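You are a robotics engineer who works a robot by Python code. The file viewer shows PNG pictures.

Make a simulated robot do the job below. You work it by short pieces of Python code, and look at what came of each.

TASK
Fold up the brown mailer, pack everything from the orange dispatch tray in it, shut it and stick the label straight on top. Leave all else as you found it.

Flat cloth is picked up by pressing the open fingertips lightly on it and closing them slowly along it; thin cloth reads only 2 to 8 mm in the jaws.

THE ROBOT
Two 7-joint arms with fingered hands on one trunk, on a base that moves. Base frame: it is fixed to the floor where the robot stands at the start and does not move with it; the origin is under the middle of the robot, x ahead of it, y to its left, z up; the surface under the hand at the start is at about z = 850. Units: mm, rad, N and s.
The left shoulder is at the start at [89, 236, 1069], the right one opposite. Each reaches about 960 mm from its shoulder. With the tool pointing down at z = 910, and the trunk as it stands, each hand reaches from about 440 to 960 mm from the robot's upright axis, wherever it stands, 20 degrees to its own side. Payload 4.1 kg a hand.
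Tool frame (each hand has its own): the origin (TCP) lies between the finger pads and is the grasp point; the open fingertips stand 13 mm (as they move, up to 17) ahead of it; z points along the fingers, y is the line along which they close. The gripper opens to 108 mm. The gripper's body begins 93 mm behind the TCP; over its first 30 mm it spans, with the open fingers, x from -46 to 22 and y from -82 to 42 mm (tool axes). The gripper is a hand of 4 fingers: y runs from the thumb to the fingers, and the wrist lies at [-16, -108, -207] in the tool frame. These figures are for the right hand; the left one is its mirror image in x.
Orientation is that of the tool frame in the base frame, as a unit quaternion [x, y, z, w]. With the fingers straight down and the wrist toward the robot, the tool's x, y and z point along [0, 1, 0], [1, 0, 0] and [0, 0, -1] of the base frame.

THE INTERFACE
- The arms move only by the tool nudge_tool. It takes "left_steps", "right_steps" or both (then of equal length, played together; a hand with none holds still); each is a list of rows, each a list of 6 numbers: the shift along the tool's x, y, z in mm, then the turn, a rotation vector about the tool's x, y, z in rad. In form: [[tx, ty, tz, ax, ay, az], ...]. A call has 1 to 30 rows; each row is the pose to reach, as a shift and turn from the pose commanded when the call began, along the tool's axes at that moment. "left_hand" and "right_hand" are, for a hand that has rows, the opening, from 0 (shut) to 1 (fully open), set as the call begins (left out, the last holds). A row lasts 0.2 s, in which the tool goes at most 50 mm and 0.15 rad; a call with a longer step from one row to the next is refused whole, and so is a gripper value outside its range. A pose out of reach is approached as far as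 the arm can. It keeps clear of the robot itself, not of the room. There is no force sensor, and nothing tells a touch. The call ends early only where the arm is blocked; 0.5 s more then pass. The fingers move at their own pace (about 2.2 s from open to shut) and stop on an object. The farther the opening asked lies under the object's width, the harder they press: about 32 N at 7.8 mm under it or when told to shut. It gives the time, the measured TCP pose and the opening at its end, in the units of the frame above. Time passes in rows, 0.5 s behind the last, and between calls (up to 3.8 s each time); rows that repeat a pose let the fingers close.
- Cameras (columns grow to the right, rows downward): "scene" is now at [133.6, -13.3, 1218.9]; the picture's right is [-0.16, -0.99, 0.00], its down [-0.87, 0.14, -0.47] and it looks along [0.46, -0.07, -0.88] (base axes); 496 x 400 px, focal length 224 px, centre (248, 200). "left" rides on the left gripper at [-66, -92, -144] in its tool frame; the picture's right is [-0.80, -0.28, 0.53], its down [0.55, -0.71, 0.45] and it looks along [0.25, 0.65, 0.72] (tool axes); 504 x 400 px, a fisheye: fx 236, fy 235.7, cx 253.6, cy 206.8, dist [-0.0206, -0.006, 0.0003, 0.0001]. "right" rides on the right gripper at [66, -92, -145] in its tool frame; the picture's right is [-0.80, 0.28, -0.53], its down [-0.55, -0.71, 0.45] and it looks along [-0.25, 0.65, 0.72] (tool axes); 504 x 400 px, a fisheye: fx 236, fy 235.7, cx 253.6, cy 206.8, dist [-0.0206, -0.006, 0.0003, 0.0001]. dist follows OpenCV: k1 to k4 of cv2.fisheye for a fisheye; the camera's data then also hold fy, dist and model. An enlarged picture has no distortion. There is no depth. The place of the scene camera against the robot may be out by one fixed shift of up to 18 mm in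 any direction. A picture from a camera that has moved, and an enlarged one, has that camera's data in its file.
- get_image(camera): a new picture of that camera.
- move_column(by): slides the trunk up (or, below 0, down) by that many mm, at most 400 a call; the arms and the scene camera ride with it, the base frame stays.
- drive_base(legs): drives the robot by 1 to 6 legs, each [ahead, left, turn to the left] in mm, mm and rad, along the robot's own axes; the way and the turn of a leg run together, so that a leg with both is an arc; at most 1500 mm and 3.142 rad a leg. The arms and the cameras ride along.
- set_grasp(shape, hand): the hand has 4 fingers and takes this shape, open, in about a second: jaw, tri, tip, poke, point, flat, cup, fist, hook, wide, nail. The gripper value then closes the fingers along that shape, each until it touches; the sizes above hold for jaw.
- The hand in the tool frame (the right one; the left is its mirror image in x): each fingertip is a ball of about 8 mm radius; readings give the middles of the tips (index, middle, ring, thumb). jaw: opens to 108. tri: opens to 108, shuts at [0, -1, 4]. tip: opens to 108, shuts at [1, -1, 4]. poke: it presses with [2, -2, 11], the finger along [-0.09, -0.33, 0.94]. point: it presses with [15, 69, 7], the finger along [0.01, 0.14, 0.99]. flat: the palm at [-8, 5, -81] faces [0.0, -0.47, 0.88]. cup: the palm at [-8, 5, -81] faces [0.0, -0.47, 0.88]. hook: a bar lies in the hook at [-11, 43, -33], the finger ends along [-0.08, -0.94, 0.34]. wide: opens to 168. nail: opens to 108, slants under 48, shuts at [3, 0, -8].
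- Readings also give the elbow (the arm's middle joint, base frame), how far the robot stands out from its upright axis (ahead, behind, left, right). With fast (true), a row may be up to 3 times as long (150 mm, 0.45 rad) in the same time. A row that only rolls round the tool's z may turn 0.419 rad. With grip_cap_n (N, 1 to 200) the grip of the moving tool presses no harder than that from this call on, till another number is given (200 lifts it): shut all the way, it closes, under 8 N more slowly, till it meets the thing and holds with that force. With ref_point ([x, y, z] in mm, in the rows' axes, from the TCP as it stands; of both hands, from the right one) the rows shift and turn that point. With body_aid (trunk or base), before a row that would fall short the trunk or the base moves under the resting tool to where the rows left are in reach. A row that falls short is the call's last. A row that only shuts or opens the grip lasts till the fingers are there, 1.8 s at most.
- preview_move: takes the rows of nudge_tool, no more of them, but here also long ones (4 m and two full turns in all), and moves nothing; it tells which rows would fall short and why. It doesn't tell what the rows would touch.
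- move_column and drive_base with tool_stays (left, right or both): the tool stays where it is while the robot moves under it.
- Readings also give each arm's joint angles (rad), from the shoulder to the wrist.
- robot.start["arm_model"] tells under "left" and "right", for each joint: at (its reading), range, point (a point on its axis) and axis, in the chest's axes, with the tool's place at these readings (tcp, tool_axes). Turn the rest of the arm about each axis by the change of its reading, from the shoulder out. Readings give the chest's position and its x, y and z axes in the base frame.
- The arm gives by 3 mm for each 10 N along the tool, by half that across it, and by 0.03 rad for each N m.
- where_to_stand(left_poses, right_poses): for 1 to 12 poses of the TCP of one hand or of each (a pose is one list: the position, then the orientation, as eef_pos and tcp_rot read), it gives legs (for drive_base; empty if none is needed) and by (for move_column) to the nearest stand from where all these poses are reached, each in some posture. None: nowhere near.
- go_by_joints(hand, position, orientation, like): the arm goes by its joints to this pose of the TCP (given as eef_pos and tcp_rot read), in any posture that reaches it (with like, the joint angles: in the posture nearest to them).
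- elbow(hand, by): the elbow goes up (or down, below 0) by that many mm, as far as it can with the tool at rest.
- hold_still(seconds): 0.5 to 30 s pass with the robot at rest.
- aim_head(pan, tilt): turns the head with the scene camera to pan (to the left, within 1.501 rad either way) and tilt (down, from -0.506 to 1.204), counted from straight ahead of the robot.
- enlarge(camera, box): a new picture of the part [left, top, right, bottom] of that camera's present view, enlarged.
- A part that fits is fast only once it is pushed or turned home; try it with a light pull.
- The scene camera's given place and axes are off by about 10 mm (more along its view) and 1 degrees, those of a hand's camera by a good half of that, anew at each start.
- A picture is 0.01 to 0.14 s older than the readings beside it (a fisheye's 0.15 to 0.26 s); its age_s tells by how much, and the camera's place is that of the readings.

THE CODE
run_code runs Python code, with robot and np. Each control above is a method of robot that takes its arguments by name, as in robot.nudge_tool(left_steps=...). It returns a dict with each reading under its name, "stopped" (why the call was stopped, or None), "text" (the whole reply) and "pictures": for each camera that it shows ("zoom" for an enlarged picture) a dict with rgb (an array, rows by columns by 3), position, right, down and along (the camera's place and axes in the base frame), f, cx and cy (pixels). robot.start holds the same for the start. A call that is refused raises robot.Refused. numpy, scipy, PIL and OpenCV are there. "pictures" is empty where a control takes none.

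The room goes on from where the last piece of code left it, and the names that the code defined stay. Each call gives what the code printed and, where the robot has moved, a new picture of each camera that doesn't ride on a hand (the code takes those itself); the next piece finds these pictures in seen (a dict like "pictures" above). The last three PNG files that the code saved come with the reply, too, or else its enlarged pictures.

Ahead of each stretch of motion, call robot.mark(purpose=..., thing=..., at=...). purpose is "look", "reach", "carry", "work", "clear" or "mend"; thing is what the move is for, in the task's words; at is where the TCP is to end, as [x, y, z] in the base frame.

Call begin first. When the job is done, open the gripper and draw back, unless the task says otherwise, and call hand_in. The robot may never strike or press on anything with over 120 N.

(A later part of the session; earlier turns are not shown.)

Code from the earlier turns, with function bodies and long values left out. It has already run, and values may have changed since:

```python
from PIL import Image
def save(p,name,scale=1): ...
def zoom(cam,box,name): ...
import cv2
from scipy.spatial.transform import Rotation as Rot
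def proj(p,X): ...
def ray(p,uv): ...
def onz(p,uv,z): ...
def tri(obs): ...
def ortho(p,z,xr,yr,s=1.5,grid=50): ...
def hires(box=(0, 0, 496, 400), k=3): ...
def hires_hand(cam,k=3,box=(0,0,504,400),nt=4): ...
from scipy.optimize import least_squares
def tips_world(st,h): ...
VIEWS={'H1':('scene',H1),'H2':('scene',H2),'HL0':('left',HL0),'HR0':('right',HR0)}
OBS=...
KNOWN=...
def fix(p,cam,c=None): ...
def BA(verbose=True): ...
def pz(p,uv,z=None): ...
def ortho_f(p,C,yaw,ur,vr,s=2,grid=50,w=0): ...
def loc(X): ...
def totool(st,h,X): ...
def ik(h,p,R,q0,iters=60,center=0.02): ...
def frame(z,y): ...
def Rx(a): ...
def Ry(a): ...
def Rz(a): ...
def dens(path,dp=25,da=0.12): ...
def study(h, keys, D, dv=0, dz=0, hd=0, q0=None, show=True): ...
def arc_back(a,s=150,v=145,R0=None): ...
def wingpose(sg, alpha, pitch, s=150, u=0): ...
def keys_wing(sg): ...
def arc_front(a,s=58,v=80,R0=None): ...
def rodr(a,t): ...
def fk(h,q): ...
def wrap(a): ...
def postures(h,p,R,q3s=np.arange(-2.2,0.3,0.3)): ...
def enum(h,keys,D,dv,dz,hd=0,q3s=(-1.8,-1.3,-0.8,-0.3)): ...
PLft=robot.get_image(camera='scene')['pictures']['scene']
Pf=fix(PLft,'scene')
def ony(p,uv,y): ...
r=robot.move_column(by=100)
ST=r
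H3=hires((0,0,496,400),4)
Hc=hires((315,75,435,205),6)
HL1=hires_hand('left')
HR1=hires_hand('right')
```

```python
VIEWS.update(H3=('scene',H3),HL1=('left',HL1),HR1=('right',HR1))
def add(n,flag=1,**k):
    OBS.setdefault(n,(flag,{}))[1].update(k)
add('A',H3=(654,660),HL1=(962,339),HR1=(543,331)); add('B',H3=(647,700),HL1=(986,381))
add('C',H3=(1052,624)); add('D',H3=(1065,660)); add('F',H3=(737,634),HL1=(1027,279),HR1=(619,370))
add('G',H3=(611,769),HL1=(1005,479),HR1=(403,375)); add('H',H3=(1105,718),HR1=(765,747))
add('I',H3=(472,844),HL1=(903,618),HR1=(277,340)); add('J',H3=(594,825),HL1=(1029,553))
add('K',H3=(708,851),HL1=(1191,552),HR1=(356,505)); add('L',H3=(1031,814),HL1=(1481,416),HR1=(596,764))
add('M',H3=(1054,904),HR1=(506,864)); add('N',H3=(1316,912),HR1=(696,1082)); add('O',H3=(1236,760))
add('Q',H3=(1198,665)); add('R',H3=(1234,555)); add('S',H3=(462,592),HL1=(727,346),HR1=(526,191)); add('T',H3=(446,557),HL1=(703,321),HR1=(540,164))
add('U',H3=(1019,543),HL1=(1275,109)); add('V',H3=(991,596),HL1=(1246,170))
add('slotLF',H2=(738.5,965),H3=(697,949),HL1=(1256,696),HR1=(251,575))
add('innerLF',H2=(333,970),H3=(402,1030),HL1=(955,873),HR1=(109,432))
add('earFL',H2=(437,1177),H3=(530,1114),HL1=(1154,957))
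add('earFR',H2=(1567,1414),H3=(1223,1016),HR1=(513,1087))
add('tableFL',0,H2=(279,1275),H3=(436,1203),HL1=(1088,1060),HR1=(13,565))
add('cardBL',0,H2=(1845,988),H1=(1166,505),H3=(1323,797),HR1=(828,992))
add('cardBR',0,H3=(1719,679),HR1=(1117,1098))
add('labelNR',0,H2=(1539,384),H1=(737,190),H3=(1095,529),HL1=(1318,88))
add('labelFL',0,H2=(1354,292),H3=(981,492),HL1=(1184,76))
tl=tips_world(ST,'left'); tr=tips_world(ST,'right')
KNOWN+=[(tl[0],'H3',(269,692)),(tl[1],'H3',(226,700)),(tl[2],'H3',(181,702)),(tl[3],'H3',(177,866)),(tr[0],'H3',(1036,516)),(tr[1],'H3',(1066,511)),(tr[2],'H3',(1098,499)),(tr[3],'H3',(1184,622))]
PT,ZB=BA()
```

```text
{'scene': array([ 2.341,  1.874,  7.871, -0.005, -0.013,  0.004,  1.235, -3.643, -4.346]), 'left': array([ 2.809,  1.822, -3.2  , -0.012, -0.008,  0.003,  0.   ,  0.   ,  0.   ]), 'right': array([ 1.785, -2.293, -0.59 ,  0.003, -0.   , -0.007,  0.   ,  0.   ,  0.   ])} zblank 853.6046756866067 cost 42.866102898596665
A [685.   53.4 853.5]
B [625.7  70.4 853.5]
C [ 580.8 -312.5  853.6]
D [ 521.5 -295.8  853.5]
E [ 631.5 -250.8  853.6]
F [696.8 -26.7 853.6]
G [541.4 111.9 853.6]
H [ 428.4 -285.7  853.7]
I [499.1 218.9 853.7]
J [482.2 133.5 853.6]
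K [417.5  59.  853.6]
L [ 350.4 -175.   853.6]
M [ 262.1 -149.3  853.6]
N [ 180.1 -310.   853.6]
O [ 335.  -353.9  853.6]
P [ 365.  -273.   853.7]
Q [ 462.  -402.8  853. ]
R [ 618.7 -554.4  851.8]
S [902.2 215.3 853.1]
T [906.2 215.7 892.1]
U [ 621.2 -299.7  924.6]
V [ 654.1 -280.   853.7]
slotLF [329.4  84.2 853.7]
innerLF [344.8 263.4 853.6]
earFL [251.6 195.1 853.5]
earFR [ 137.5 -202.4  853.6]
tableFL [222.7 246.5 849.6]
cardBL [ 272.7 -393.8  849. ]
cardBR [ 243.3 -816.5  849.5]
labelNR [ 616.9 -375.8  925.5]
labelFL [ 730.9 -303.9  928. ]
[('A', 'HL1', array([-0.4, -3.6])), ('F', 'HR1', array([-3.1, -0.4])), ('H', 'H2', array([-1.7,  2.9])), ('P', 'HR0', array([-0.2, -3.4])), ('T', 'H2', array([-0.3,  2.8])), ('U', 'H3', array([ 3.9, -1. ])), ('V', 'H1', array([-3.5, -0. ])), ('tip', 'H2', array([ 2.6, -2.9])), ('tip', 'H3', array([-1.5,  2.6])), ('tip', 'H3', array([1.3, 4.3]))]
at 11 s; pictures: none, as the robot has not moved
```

```python
from scipy.interpolate import PchipInterpolator
ZB=853.0
def meas(h,st=None):
    st=ST if st is None else st
    return np.array(st[h+'_eef_pos'],float),Rot.from_quat(st[h+'_tcp_rot']).as_matrix()
CMD={h:meas(h) for h in ('left','right')}
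def sync(*hs):
    for h in hs or ('left','right'): CMD[h]=meas(h)
def smooth(start,wps,dp=35,da=0.11,n=None,ease=True):
    """flowing path through the waypoints, sampled into rows"""
    P=[np.array(start[0],float)]+[np.array(w[0],float) for w in wps]; Rs=[start[1]]+[w[1] for w in wps]
    Q=[Rot.from_matrix(R).as_quat() for R in Rs]
    for i in range(1,len(Q)):
        if Q[i]@Q[i-1]<0: Q[i]=-Q[i]
    c=[max(np.linalg.norm(P[i+1]-P[i])/dp,np.linalg.norm(Rot.from_matrix(Rs[i+1]@Rs[i].T).as_rotvec())/da,1e-3) for i in range(len(wps))]
    s=np.r_[0,np.cumsum(c)]; fp=PchipInterpolator(s,np.array(P)); fq=PchipInterpolator(s,np.array(Q))
    ss=np.linspace(0,s[-1],600); pp=fp(ss); rr=Rot.from_quat(fq(ss))
    cc=np.r_[0,np.cumsum(np.maximum(np.linalg.norm(np.diff(pp,axis=0),axis=1)/dp,(rr[1:]*rr[:-1].inv()).magnitude()/da)+1e-9)]
    if n is None: n=max(1,int(np.ceil(cc[-1]+(1.0 if ease and cc[-1]>2 else 0)-1e-3)))
    w=np.ones(n)
    if ease and n>3: w[0]=w[-1]=0.5
    t=np.interp(np.cumsum(w)/w.sum()*cc[-1],cc,ss)
    return [(fp(x),Rot.from_quat(fq(x)).as_matrix()) for x in t]
def rows(start,path):
    p0,R0=start
    return [[float(x) for x in np.r_[R0.T@(p-p0),Rot.from_matrix(R0.T@R).as_rotvec()]] for p,R in path]
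def both(lw,rw,**k):
    n=max(len(smooth(CMD['left'],lw,**k)),len(smooth(CMD['right'],rw,**k)))
    return smooth(CMD['left'],lw,n=n,**k),smooth(CMD['right'],rw,n=n,**k)
def brief(r,hs=('left','right')):
    for h in hs:
        p,R=meas(h,r); print(h,'tcp',p,'dev',(p-CMD[h][0]).round(1),'rot dev',Rot.from_matrix(R@CMD[h][1].T).as_rotvec().round(3),'open',r[h+'_opening'],'q',np.round(r[h+'_joint angles'],2),'elb',np.round(r[h+'_elbow']))
KEYS=set(ST)
def go(L=None,R=None,lh=None,rh=None,quiet=False,**kw):
    global ST
    n=max(len(L or []),len(R or []))
    if L and len(L)<n: L=L+[L[-1]]*(n-len(L))
    if R and len(R)<n: R=R+[R[-1]]*(n-len(R))
    for i in range(0,n,30):
        a=dict(kw)
        if L: a['left_steps']=rows(CMD['left'],L[i:i+30])
        if R: a['right_steps']=rows(CMD['right'],R[i:i+30])
        if lh is not None and i==0: a['left_hand']=float(lh)
        if rh is not None and i==0: a['right_hand']=float(rh)
        r=robot.nudge_tool(**a); ST=r
        extra=[l for l in r['text'].split('\n') if l.split(':')[0] not in KEYS]
        if extra: print('NOTE:',extra)
        if L: CMD['left']=L[i:i+30][-1]
        if R: CMD['right']=R[i:i+30][-1]
        if r['stopped']:
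            print('STOPPED',r['stopped']); brief(r); raise RuntimeError('stopped')
    if not quiet: print('t',r['t'],'chest z',r['chest position'][2]); brief(r)
    return r
def prev(L=None,R=None):
    a={}
    def thin(p): return p if len(p)<=30 else [p[int(i)] for i in np.linspace(0,len(p)-1,30)]
    n=max(len(L or []),len(R or []))
    if L: a['left_steps']=rows(CMD['left'],thin(L+[L[-1]]*(n-len(L))))
    if R: a['right_steps']=rows(CMD['right'],thin(R+[R[-1]]*(n-len(R))))
    r=robot.preview_move(**a); print(r['text']); return r
H3f=fix(H3,'scene')
sl=[PT[k] for k in ('K','slotLF','L','M')]; Cb=np.mean(sl,0); Cb[2]=ZB
ey=sl[0]+sl[1]-sl[2]-sl[3]; yaw0=np.degrees(np.arctan2(ey[1],ey[0]))-90
BOX=[Cb.copy(),yaw0]; print(BOX)
def W(p,R=None,box=None):
    c,y=BOX if box is None else box
    X=c+Rz(y)@np.array(p,float)
    return X if R is None else (X,Rz(y)@R)
def B(X,box=None):
    c,y=BOX if box is None else box
    return (np.asarray(X)-c)@Rz(y)
TY=-2.55; T0=np.array([222.5,246,ZB])
BOX1=[T0+Rz(TY)@np.array([90,-108,0]),TY]; print(BOX1)
DOWN=frame([0,0,-1],[1,0,0])
Rh=Rz(20)@DOWN
def fork_back(a,yaw,s=153,v=141,n=0,out=0):
    R0=Rz(yaw)@frame([0,-1,0],[0,0,-1]); Rr=Ry(-a)
    return np.array([87,0,0])+Rr@(np.array([s,v,n])-out*R0[:,2]),Rr@R0
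pre=W(*fork_back(0,15,out=95),box=BOX1)
Lw=[(pre[0]+[-10,10,110],pre[1]),pre]
Lp=smooth(CMD['left'],Lw+[W(*fork_back(a,y),box=BOX1) for a,y in ((0,15),(30,12),(60,6),(90,0),(115,-10))])
Rp=smooth(CMD['right'],[W([-35,-20,60],Rh),W([-35,-20,15],Rh),W([-35,-20,15],Rh,BOX1)])
print(len(Lp),len(Rp)); r=prev(L=Lp); r=prev(R=Rp); print(r.keys())
```

```text
[array([339.826, -45.265, 853.   ]), np.float64(-16.042169678322537)]
[array([307.606, 134.103, 853.   ]), -2.55]
47 15
every row is in reach
left fingertips at the last pose, as now bent (base frame): [[386.0, 266.0, 1026.0], [395.0, 269.0, 1010.0], [403.0, 276.0, 994.0], [283.0, 276.0, 960.0]]
every row is in reach
right fingertips at the last pose, as now bent (base frame): [[327.0, 144.0, 866.0], [333.0, 126.0, 866.0], [339.0, 109.0, 870.0], [215.0, 92.0, 867.0]]
dict_keys(['stopped', 'text', 'every row is in reach', 'right fingertips at the last pose, as now bent (base frame)', 'pictures'])
at 11 s; pictures: scene
```

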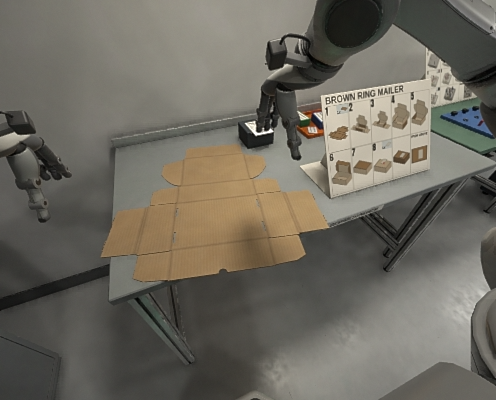

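```python
robot.mark(purpose='reach',thing='brown mailer',at=W([-35,-20,30]).tolist())
r=robot.aim_head(pan=0.05,tilt=0.8); ST=r; sync()
Lp,Rp=both([(pre[0]+[-10,10,70],pre[1])],[W([-35,-20,30],Rh)],dp=40,da=0.135)
r=go(Lp,Rp,lh=0.25,rh=0.65)
print(r['right_fingertips'],r['left_fingertips']); print(tips_world(r,'right')[:,2]-8-ZB)
HR2=hires_hand('right'); save(HR2,'hr.png')
```

```text
NOTE: ["left joints allow a turn about the tool's z of: [2.618, -0.524]", "right joints allow a turn about the tool's z of: [5.236, -0.698]"]
t 17.3 chest z 1156.7
left tcp [523.7 366.3 924.6] dev [ 0.5 -0.8  1.6] rot dev [ 0.003 -0.003 -0.002] open 28.1 q [ 0.78  0.81 -0.3   1.23  1.74 -1.42  2.06] elb [ 117.  573. 1008.]
right tcp [299.3 -55.7 882.9] dev [-1.4 -0.9 -0.1] rot dev [-0.003  0.003 -0.005] open 73.0 q [ 0.94  0.96 -0.84  2.12 -2.34  1.49 -2.04] elb [  95. -394. 1063.]
[[9.2, 43.3, 5.0], [-9.8, 43.6, 3.8], [-27.7, 43.7, 0.3], [-4.5, -42.8, 3.6]] [[-9.4, 21.1, 4.0], [9.8, 20.7, 3.9], [26.9, 21.2, -0.3], [1.0, -22.3, 3.3]]
[16.749 18.    21.548 18.437]
at 17 s; pictures: scene, hr.png
```

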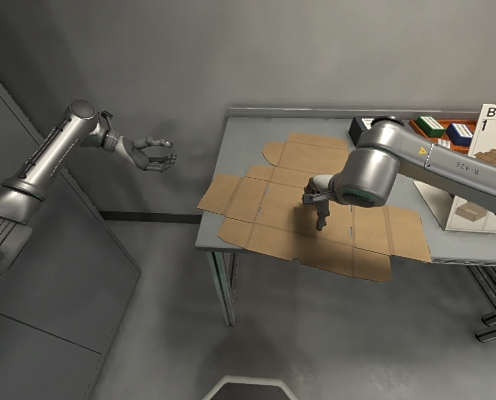

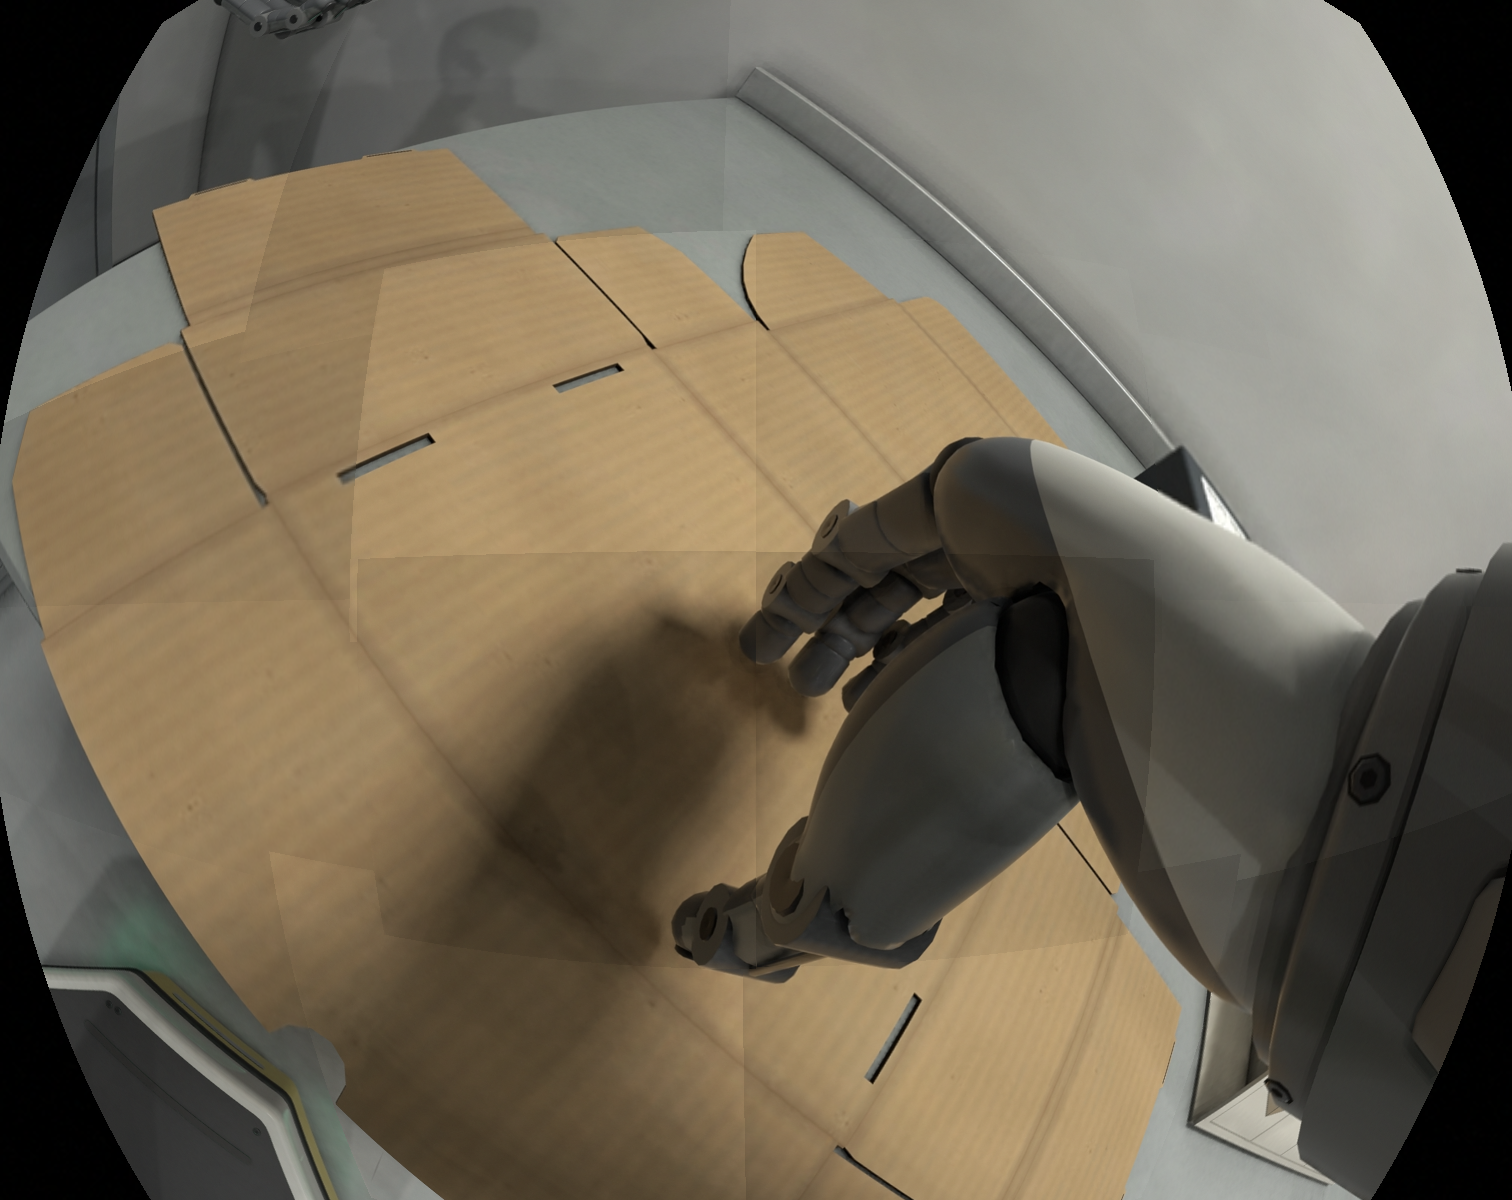

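```python
HR2f=fix(HR2,'right')
obs=[((46,122),(588,378)),((-46,122),(387,459)),((-46,-122),(894,1038))]
def f(x): return np.concatenate([proj(HR2f,W([u,v,0],box=[x[:3],x[3]]))-uv for (u,v),uv in obs])
s=least_squares(f,np.r_[BOX[0],BOX[1]]); print(s.x,s.fun.round(1))
ANG=dict(front=0,back=0,lid=0,tuck=0,eFL=0,eFR=0,eBL=0,eBR=0,sL=0,sR=0,tL=0,tR=0,fL=0,fR=0)
def hinge(pt,ax,deg):
    R=rodr(np.array(ax,float),np.radians(deg)); T=np.eye(4); T[:3,:3]=R; T[:3,3]=np.array(pt)-R@np.array(pt,float); return T
def xforms(A):
    T={'base':np.eye(4)}
    T['front']=hinge([-87,0,-.7],[0,1,0],A['front']); T['back']=hinge([87,0,-.7],[0,-1,0],A['back'])
    T['lid']=T['back']@hinge([169.5,0,-.7],[0,-1,0],A['lid']); T['tuck']=T['lid']@hinge([339,0,-.7],[0,-1,0],A['tuck'])
    for s,g in (('L',1),('R',-1)):
        T['eF'+s]=T['front']@hinge([0,125*g,-.7],[g,0,0],A['eF'+s]); T['eB'+s]=T['back']@hinge([0,125*g,-.7],[g,0,0],A['eB'+s])
        T['f'+s]=T['lid']@hinge([0,117*g,-.7],[g,0,0],A['f'+s]); T['s'+s]=hinge([0,128*g,-.7],[g,0,0],A['s'+s])
        T['p'+s]=T['s'+s]@hinge([0,212*g,-.7],[g,0,0],A['t'+s]/2); T['t'+s]=T['p'+s]@hinge([0,218*g,-.7],[g,0,0],A['t'+s]/2)
    return T
POLY={'base':[(-87,-128),(-87,128),(87,128),(87,-128)],'front':[(-87,-125),(-169,-125),(-169,125),(-87,125)],'back':[(87,-125),(169,-125),(169,125),(87,125)],
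'lid':[(170,-117),(339,-117),(339,117),(170,117)],'tuck':[(339,-112),(400,-112),(415,-97),(415,97),(400,112),(339,112)]}
for s_,g in (('L',1),('R',-1)):
    POLY['eF'+s_]=[(-90,125*g),(-90,204*g),(-94,207.5*g),(-151.5,207.5*g),(-163.5,182*g),(-167,125*g)]
    POLY['eB'+s_]=[(-u,v) for u,v in POLY['eF'+s_]]
    POLY['f'+s_]=[(171,117*g),(175,135*g),(187,152*g),(210,171*g),(243,190.5*g),(306.5,190.5*g),(332,117*g)]
    POLY['s'+s_]=[(-88,128*g),(-88,212*g),(88,212*g),(88,128*g)]; POLY['p'+s_]=[(-84,212*g),(-84,218*g),(84,218*g),(84,212*g)]
    POLY['t'+s_]=[(-84,218*g),(-81,299*g),(81,299*g),(84,218*g)]
def PP(name,u,v,n=0,A=None):
    return (xforms(ANG if A is None else A)[name]@np.array([u,v,n,1.]))[:3]
def overlay(p,A=None,box=None,col=(0,255,0),img=None):
    im=(p['rgb'] if img is None else img).copy(); T=xforms(ANG if A is None else A)
    pol=list(POLY.items())+[('base',[(a*28,g*119.5),(a*64,g*119.5),(a*64,g*124),(a*28,g*124)]) for a in (1,-1) for g in (1,-1)]
    for n,pl in pol:
        pl=np.array(pl,float); pts=np.concatenate([np.linspace(pl[i],pl[(i+1)%len(pl)],max(2,int(np.linalg.norm(pl[i]-pl[(i+1)%len(pl)])/4))) for i in range(len(pl))])
        X=np.c_[pts,np.zeros(len(pts)),np.ones(len(pts))]@T[n].T
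        c,y=BOX if box is None else box
        uv=proj(p,c+X[:,:3]@Rz(y).T)
        for a in uv[np.isfinite(uv).all(1)]:
            if abs(a).max()<5000: cv2.circle(im,(int(a[0]),int(a[1])),1,col,-1)
    return im
def put(im,name): Image.fromarray(im).save(name)
put(overlay(HR2f),'hr.png')
```

```text
[339.331 -44.42  853.219 -15.727] [ 1.  -0.1 -0.8  0.2 -0.1 -0.3]
at 17 s; pictures: hr.png
```

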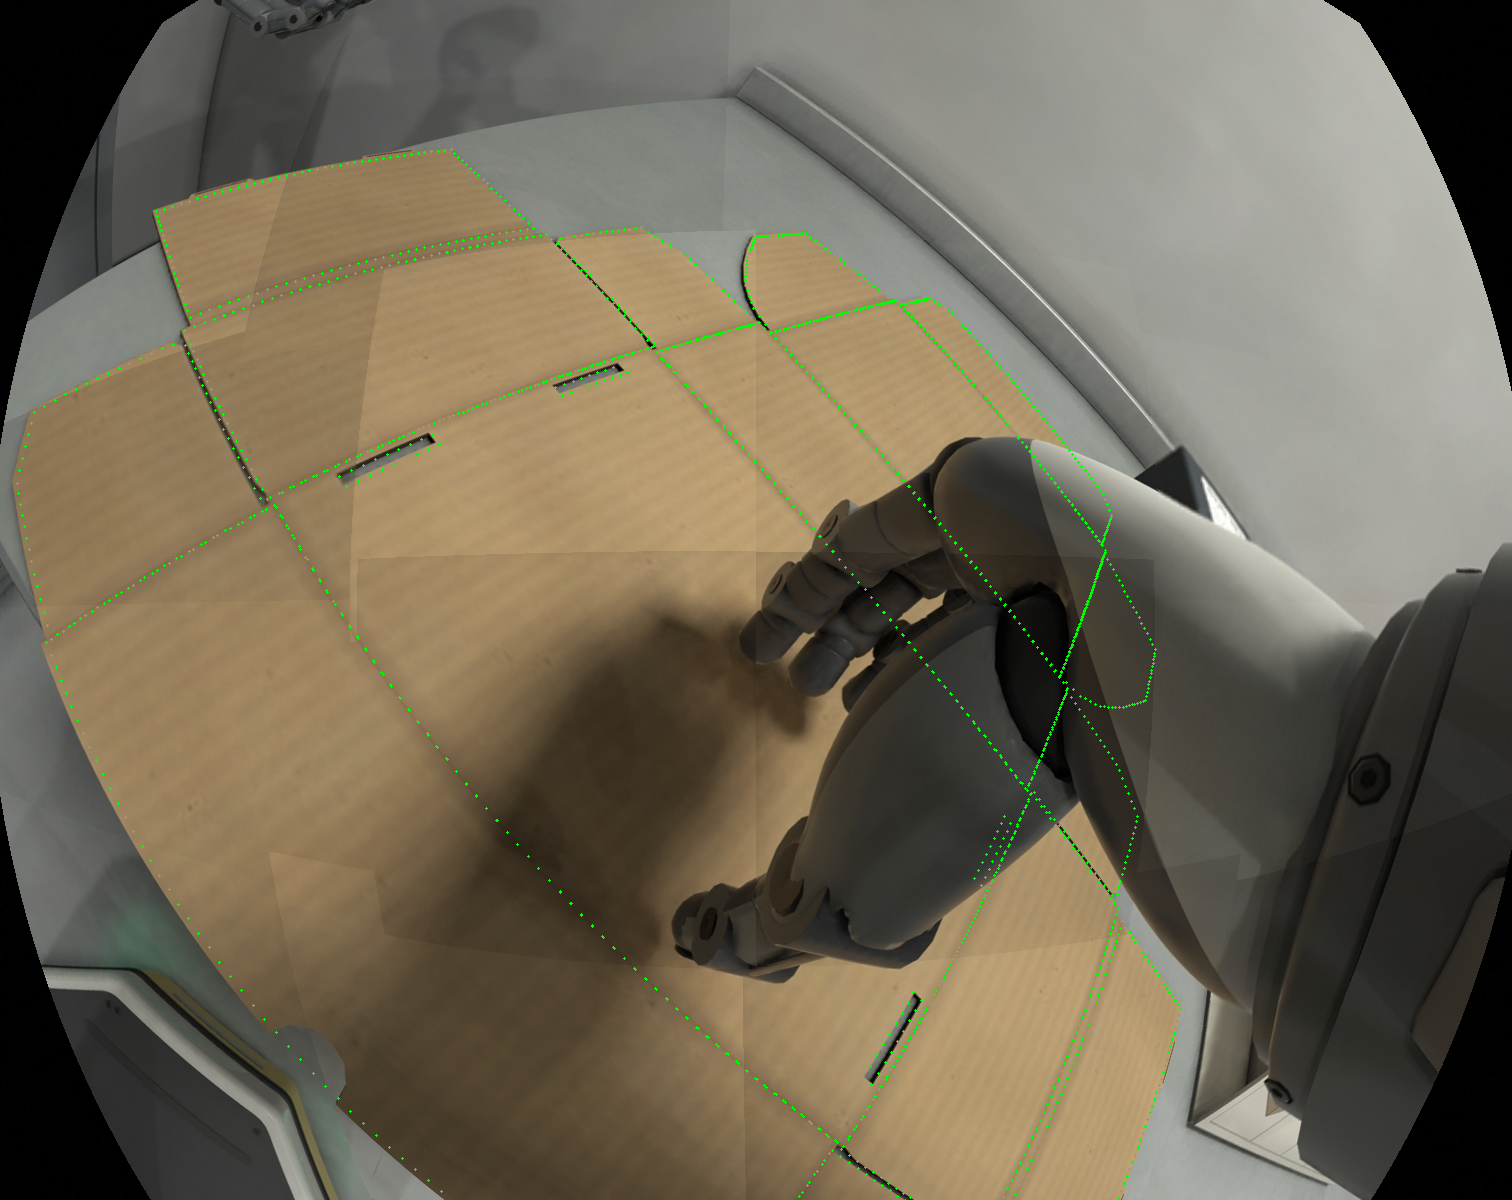

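```python
Rh=Rz(20)@DOWN@Rx(-0.9)@Ry(1.0)
robot.mark(purpose='reach',thing='brown mailer',at=W([-35,-20,10]).tolist())
r=go(R=[W([-35,-20,w],Rh) for w in (20,14,11,10)])
print(r['right_fingertips']); print(tips_world(r,'right')[:,2]-8-ZB)
```

```text
NOTE: ["right joints allow a turn about the tool's z of: [5.236, -0.698]"]
t 18.5 chest z 1156.7
left tcp [523.7 366.  924.6] dev [ 0.5 -1.1  1.6] rot dev [ 0.002 -0.003 -0.005] open 28.1 q [ 0.78  0.81 -0.3   1.23  1.74 -1.42  2.06] elb [ 117.  573. 1008.]
right tcp [301.3 -54.6 865. ] dev [0.6 0.2 2. ] rot dev [-0.002  0.002 -0.006] open 69.9 q [ 0.9   0.95 -0.86  2.12 -2.39  1.44 -2.03] elb [  86. -397. 1054.]
[[9.2, 43.3, 5.0], [-9.8, 43.6, 3.8], [-27.7, 43.7, 0.3], [-5.8, -43.4, 1.1]]
[-0.287  0.629  3.858  2.239]
at 18 s; pictures: scene
```

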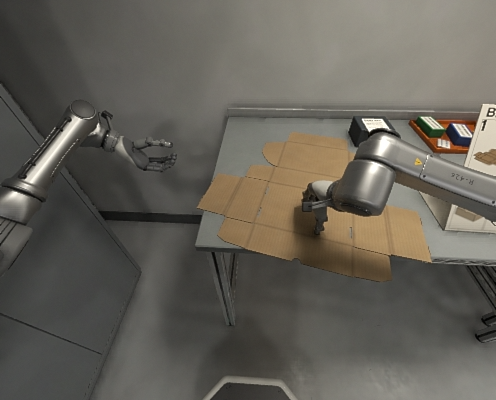

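```python
Rh=Rz(20)@DOWN@Rx(-0.3)@Ry(1.0)@Rx(0)
HOLD=(np.array([-35,-20,8.5]),Rz(20)@DOWN@Rx(0.5)@Ry(1.0))
print((HOLD[1]@np.array(r['right_fingertips']).T)[2]+HOLD[0][2]-8)
robot.mark(purpose='work',thing='brown mailer',at=W(HOLD[0],box=BOX1).tolist())
p0=W(*HOLD)
r=go(R=[p0]+smooth(p0,[W(*HOLD,box=BOX1)],dp=22))
print(r['right_fingertips']); print(tips_world(r,'right')[:,2]-8-ZB)
BOX=[BOX1[0].copy(),BOX1[1]]
H=fix(hires((100,70,410,300),4),'scene'); put(overlay(H),'s.png')
```

```text
[-4.716 -3.851 -0.665 -0.322]
NOTE: ["right joints allow a turn about the tool's z of: [5.236, -0.698]"]
t 20.9 chest z 1156.5
left tcp [523.3 366.2 924.7] dev [ 0.1 -0.9  1.7] rot dev [ 0.    -0.003 -0.005] open 28.1 q [ 0.78  0.81 -0.3   1.23  1.74 -1.42  2.06] elb [ 117.  573. 1008.]
right tcp [272.7 115.9 865.5] dev [0.9 0.2 4. ] rot dev [-0.004 -0.013 -0.005] open 69.8 q [ 1.06  0.56 -0.99  2.03 -2.46  1.56 -2.03] elb [ 166. -266. 1029.]
[[9.7, 43.1, 4.1], [-8.5, 43.2, 3.9], [-28.2, 43.0, 0.6], [-5.3, -43.3, 2.9]]
[0.617 0.643 3.754 1.425]
at 21 s; pictures: scene, s.png
```

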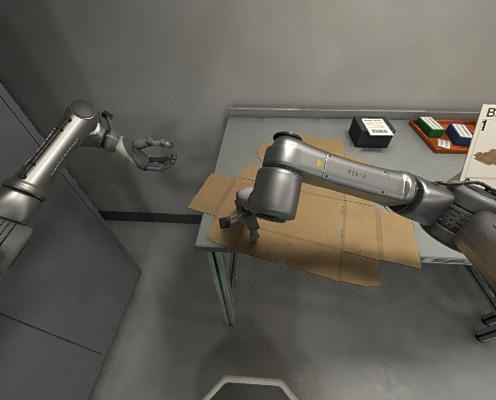

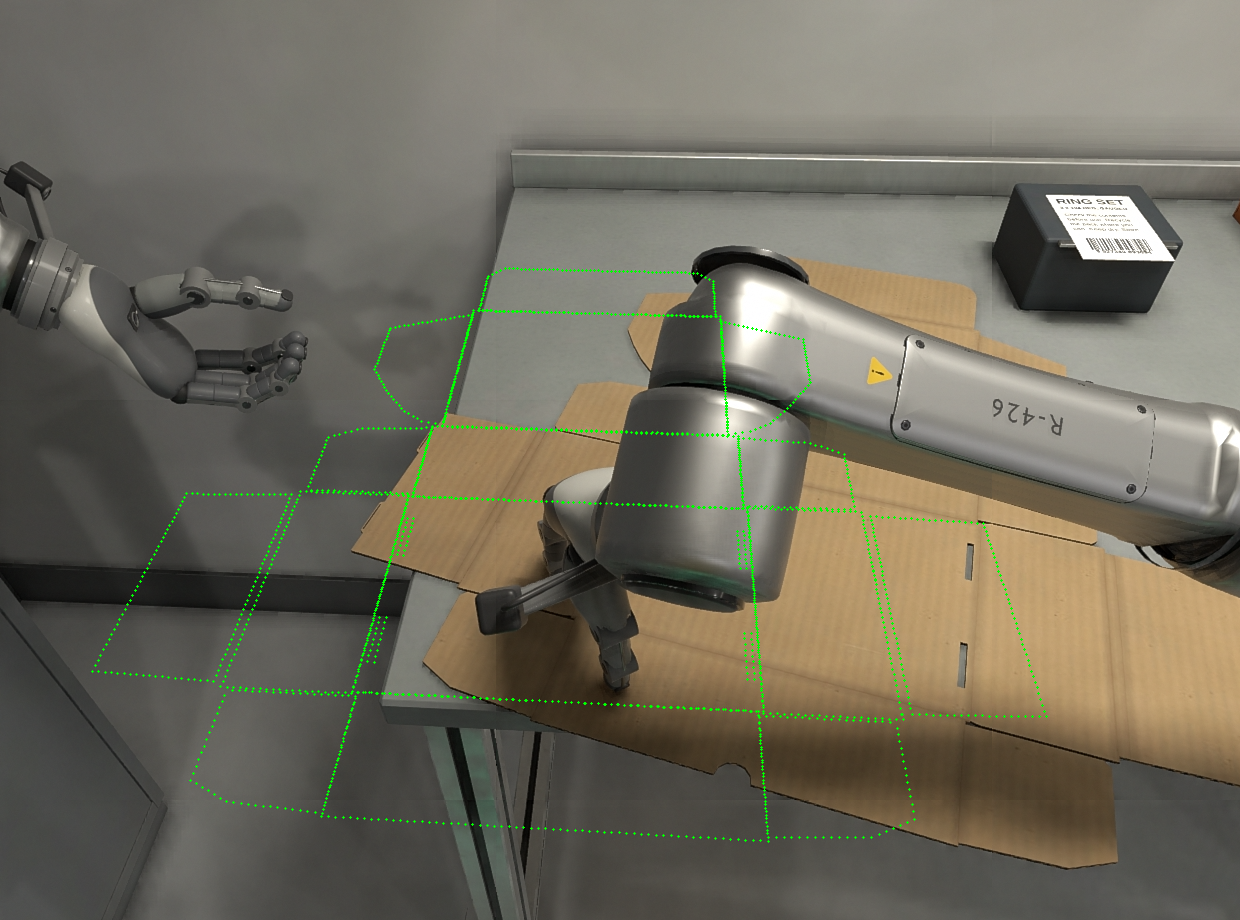

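```python
def fitbox(obs,x0=None,z=None,A=None):
    # obs: (picture, point in the box frame, pixel)
    x0=np.r_[BOX[0][:2],BOX[1]] if x0 is None else x0
    def f(x): return np.concatenate([proj(p,W(X,box=[np.array([x[0],x[1],ZB]),x[2]]))-uv for p,X,uv in obs])
    s=least_squares(f,x0); print('box',s.x.round(1),'res',s.fun.round(1))
    return [np.array([s.x[0],s.x[1],ZB]),s.x[2]]
BOX=fitbox([(H,[46,-122,0],(969,561)),(H,[-46,-122,0],(962,665)),(H,[-80.5,299,0],(351,552)),(H,[-151.5,207.5,0],(423,663)),(H,[-151.5,-207.5,0],(1117,861))])
def tab(X): return ((np.asarray(X)-T0)@Rz(TY))[:2].round(1)
print('wing corners in table frame',tab(W([-80.5,299,0])),tab(W([81,299,0])),tab(W([-80.5,-299,0])),'centre',tab(BOX[0]))
HL=fix(hires_hand('left'),'left'); put(overlay(HL),'hl.png')
HR=fix(hires_hand('right'),'right'); put(overlay(HR),'hr.png')
z=zoom('right',[205,190,305,270],'z1.png')
```

```text
box [331.4 -17.8 -17.4] res [-0.  -0.   0.7 -0.3 -1.1 -0.9 -1.4 -0.7  1.5  0.1]
wing corners in table frame [119.6  51. ] [275.7   9.5] [ -34.1 -526.9] centre [ 120.6 -258.6]
at 21 s; pictures: hl.png, hr.png, z1.png
```

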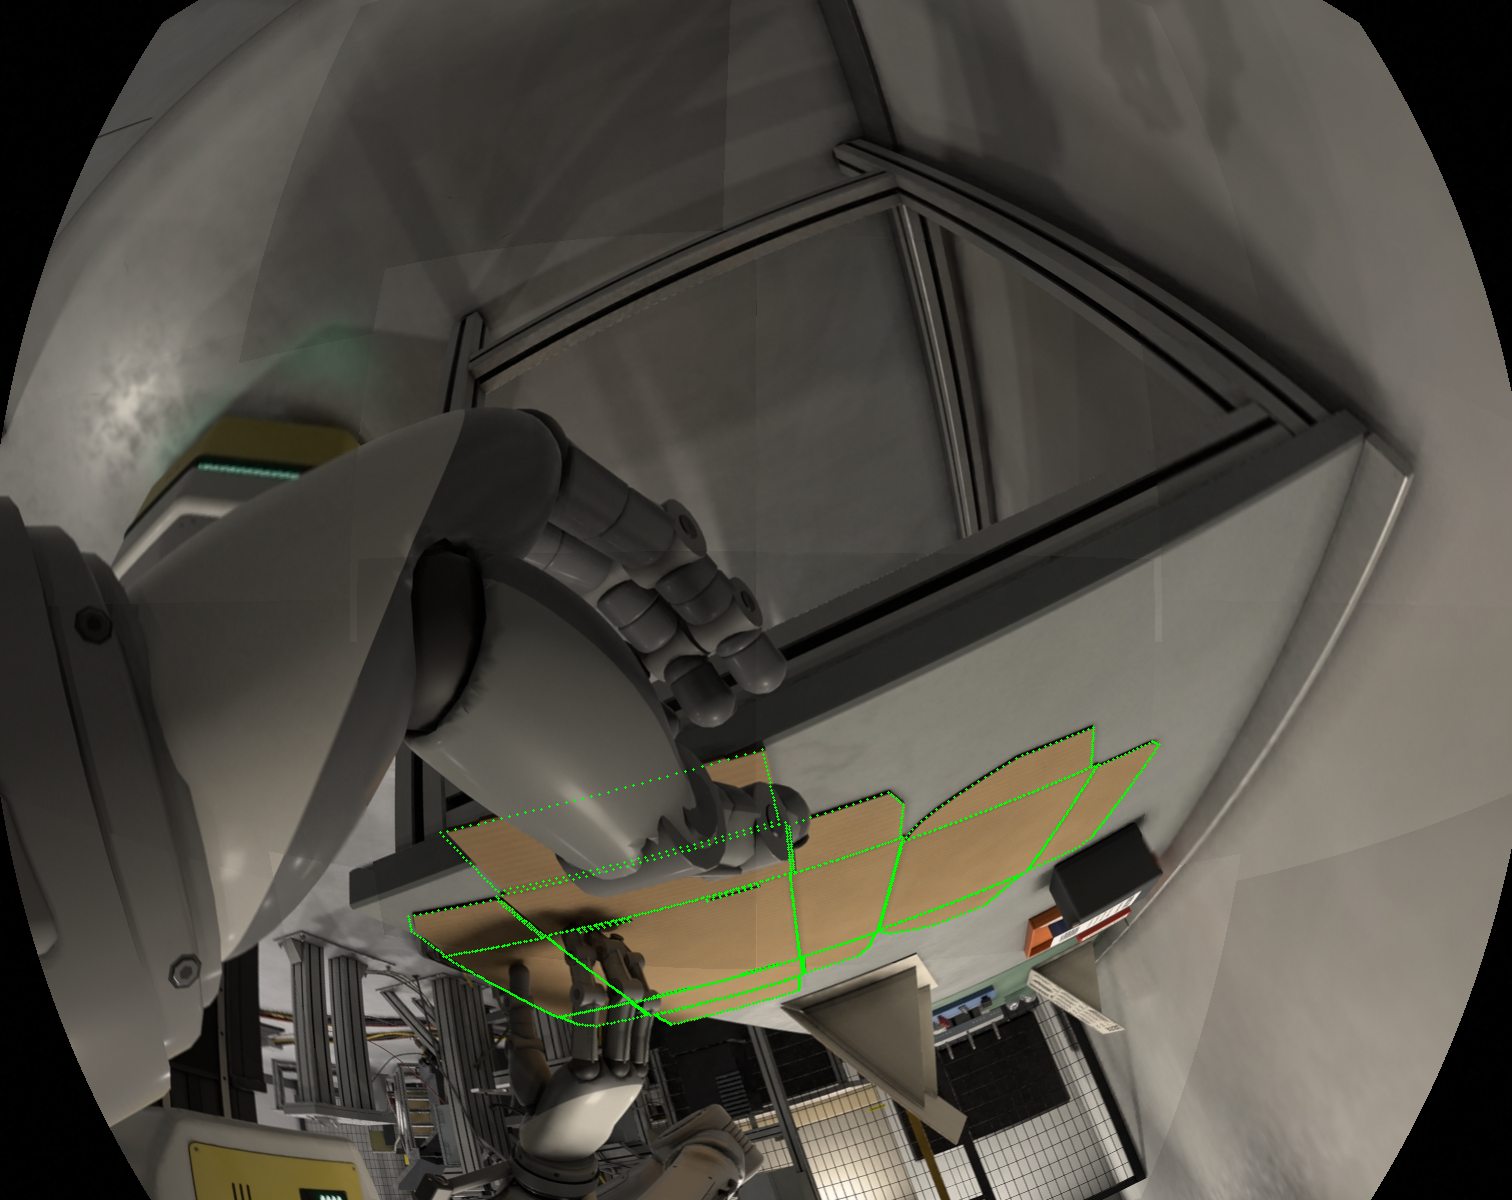

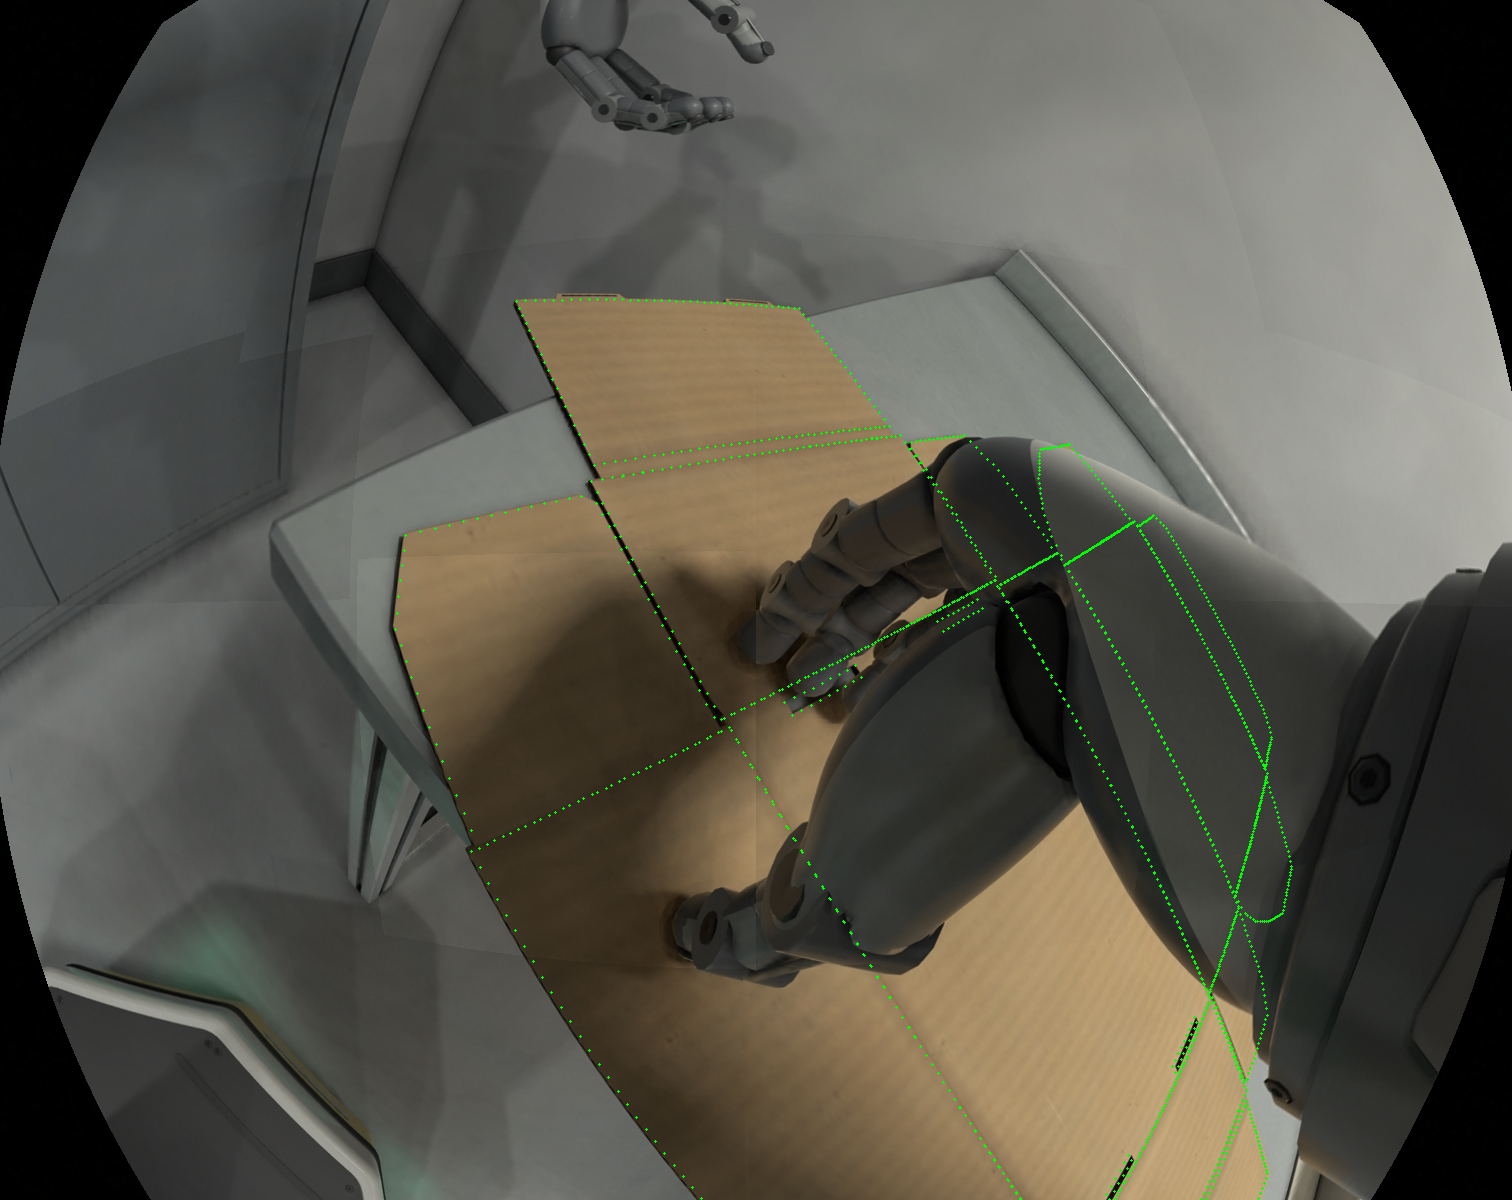

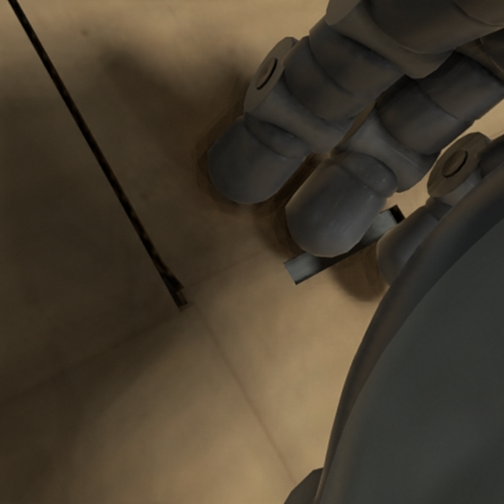

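```python
def capx(p,st,h,uv,x):
    P,R=meas(h,st); o=(p['position']-P)@R; d=ray(p,uv)@R; return (o+d*(x-o[0])/d[0]).round()
print('L 28: PIP',capx(HL,ST,'left',(686,525),-18),'DIP',capx(HL,ST,'left',(749,603),-16),'| R 70: PIP',capx(HR,ST,'right',(828,524),18),'DIP',capx(HR,ST,'right',(779,581),16))
BOX1=[T0+Rz(TY)@np.array([90,-52,0]),BOX[1]]
Rp_=Rz(20)@frame([0,-1,0],[0,0,-1]); pp=np.array([-48,284,-0.8])
print('tips in table frame',[tab(W(pp+Rp_@np.array(t))) for t in ST['left_fingertips']])
HOLD=(np.array([-32,-25,8.8]),Rz(20)@DOWN@Rx(-0.3)@Ry(1.0))
Lp=smooth(CMD['left'],[W(pp-70*Rp_[:,2]+[35,0,12],Rp_),W(pp-40*Rp_[:,2],Rp_),W(pp,Rp_)],dp=30)
hp=W(HOLD[0]+[0,0,22],HOLD[1],BOX1)
Rp=smooth(CMD['right'],[(CMD['right'][0]+[0,0,18],CMD['right'][1]),hp],n=len(Lp))
prev(L=Lp+smooth(Lp[-1],[W(pp,Rp_,BOX1)]))
robot.mark(purpose='mend',thing='brown mailer',at=W(pp).tolist())
r=go(Lp,Rp)
HL=fix(hires_hand('left',box=(126,100,504,400)),'left'); put(overlay(HL),'hl.png')
H=fix(hires((130,120,330,280),5),'scene'); put(overlay(H),'s.png')
```

```text
L 28: PIP [-18.  43. -38.] DIP [-16.  34. -10.] | R 70: PIP [ 18.  61. -31.] DIP [16. 58. -5.]
tips in table frame [array([156.9,  25. ]), array([137.8,  23.4]), array([120.4,  26.1]), array([146.5,  24.8])]
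every row is in reach
left fingertips at the last pose, as now bent (base frame): [[358.0, 471.0, 832.0], [339.0, 471.0, 832.0], [322.0, 474.0, 831.0], [348.0, 472.0, 875.0]]
NOTE: ["left joints allow a turn about the tool's z of: [3.491, -1.571]", "right joints allow a turn about the tool's z of: [4.887, -1.047]"]
t 23.2 chest z 1157.9
left tcp [371.2 268.1 852.2] dev [0.4 0.5 0. ] rot dev [-0.003 -0.001 -0.001] open 28.1 q [ 0.43  0.81 -0.34  1.8   1.68 -1.28  2.19] elb [ 21. 595. 932.]
right tcp [270.8 179.5 884.1] dev [-1.3  3.7  0.3] rot dev [0.001 0.003 0.004] open 70.1 q [ 1.23  0.38 -1.08  1.91 -2.48  1.75 -1.69] elb [ 202. -178. 1062.]
at 23 s; pictures: scene, hl.png, s.png
```

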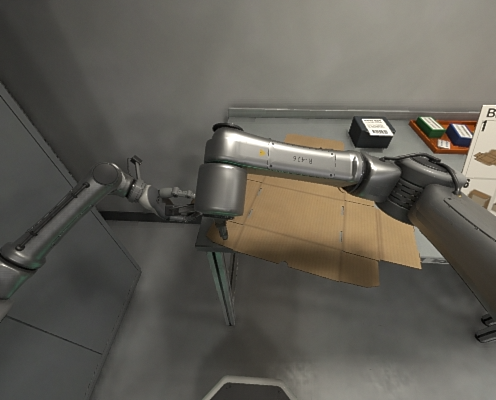

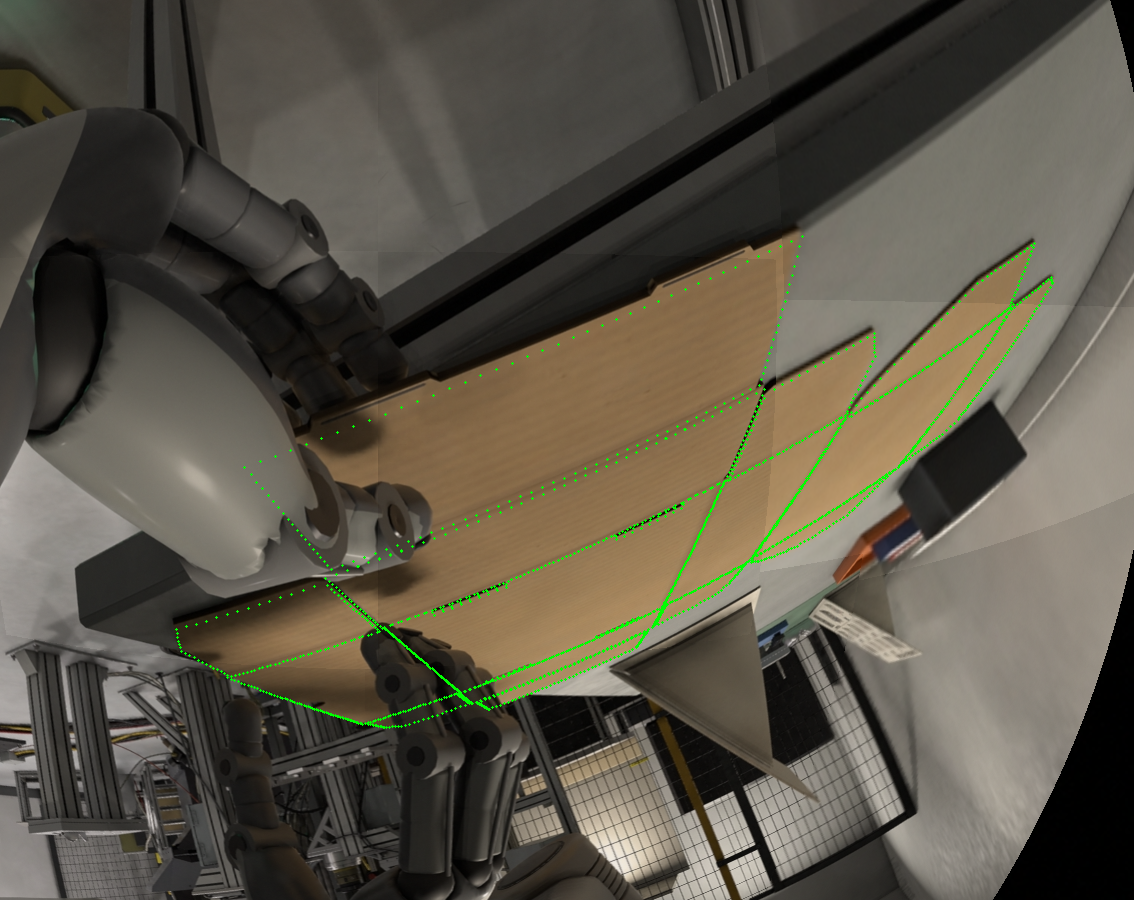

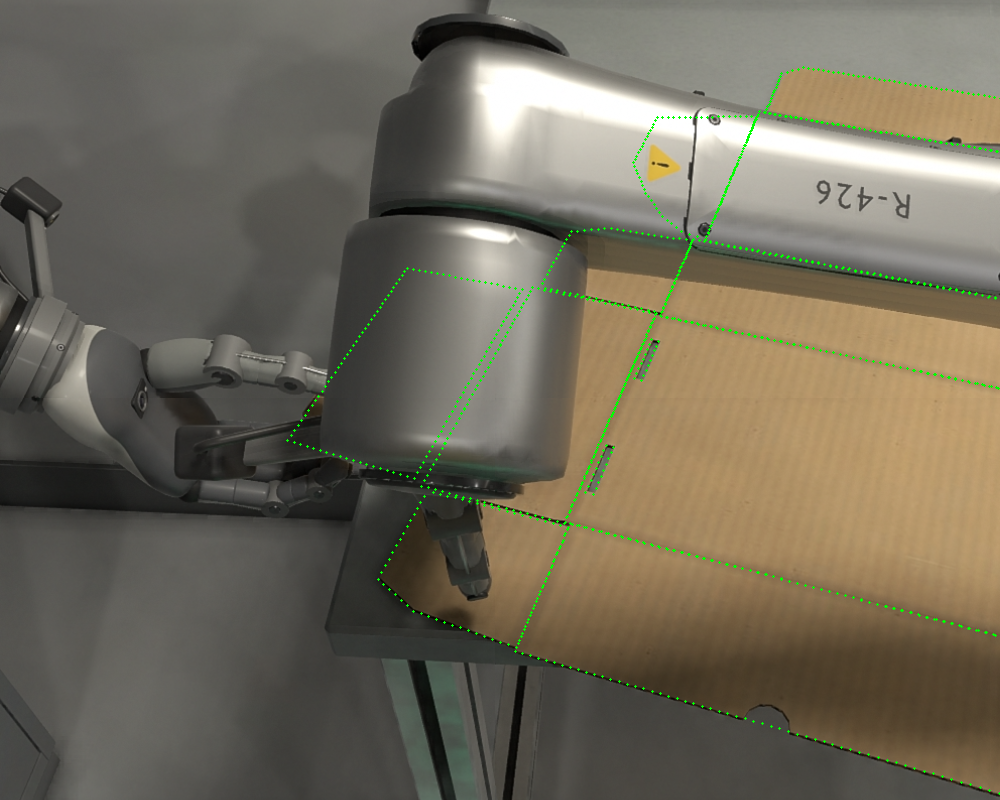

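```python
def chest(st=None):
    st=ST if st is None else st
    A=np.array(st['chest axes']).T; U,_,Vt=np.linalg.svd(A); return np.array(st['chest position']),U@Vt
def armpts(h,q=None,st=None):
    st=ST if st is None else st
    c,A=chest(st); p,R,pts,axs=fk(h,st[h+'_joint angles'] if q is None else q)
    return c+A@p,A@R,c+pts@A.T,axs@A.T
p,R,pts,axs=armpts('right'); print('fk',p.round(1),ST['right_eef_pos'],'elbow',pts[3].round(),ST['right_elbow'],'wrist',pts[5].round(),'ax6',axs[5].round(2))
def online(p,uv,o,a):
    d=ray(p,uv); M=np.stack([a,-d],1); t=np.linalg.lstsq(M,p['position']-o,rcond=None)[0]; return t[0],np.linalg.norm(o+a*t[0]-p['position']-d*t[1]),t[1]
for uv in [(490,35),(440,485),(478,222)]: print(np.round(online(H,uv,pts[5],axs[5]),1))
print('f',H['f'])
robot.mark(purpose='work',thing='brown mailer',at=W(pp,box=BOX1).tolist())
r=go(L=[CMD['left']],lh=0,quiet=True); print(r['left_opening'],r['left_fingertips'],r['t'])
assert r['left_opening']<6
r=go(L=smooth(CMD['left'],[W(pp,Rp_,BOX1)],dp=22))
BOX=[BOX1[0].copy(),BOX1[1]]
HR=fix(hires_hand('right'),'right'); put(overlay(HR),'hr.png')
H=fix(hires((60,90,370,320),4),'scene'); put(overlay(H),'s.png')
```

```text
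fk [268.3 178.3 887.3] [270.8, 179.5, 884.1] elbow [ 202. -177. 1064.] [201.6, -178.4, 1061.8] wrist [ 160.  154. 1093.] ax6 [-0.79  0.09 -0.6 ]
[-107.7    0.7  372.9]
[ 34.4   0.3 341.6]
[-47.4   2.1 353. ]
f 1122.5
NOTE: ["left joints allow a turn about the tool's z of: [3.491, -1.571]"]
0.0 [[-8.6, 5.7, 4.5], [10.0, 4.5, 4.2], [27.5, 6.1, -0.2], [-1.6, -8.7, 4.0]] 24.9
NOTE: ["left joints allow a turn about the tool's z of: [2.793, -0.873]"]
t 27.7 chest z 1159.7
left tcp [348.4 475.8 851.5] dev [-1.1  0.4 -0.7] rot dev [-0.001 -0.003 -0.005] open 0.0 q [ 0.33  1.02 -0.14  1.48  1.94 -1.52  1.79] elb [-21. 657. 979.]
right tcp [270.9 179.3 883.9] dev [-1.2  3.5  0.1] rot dev [0.001 0.003 0.004] open 70.1 q [ 1.23  0.38 -1.08  1.91 -2.48  1.75 -1.69] elb [ 203. -179. 1065.]
at 28 s; pictures: scene, hr.png, s.png
```

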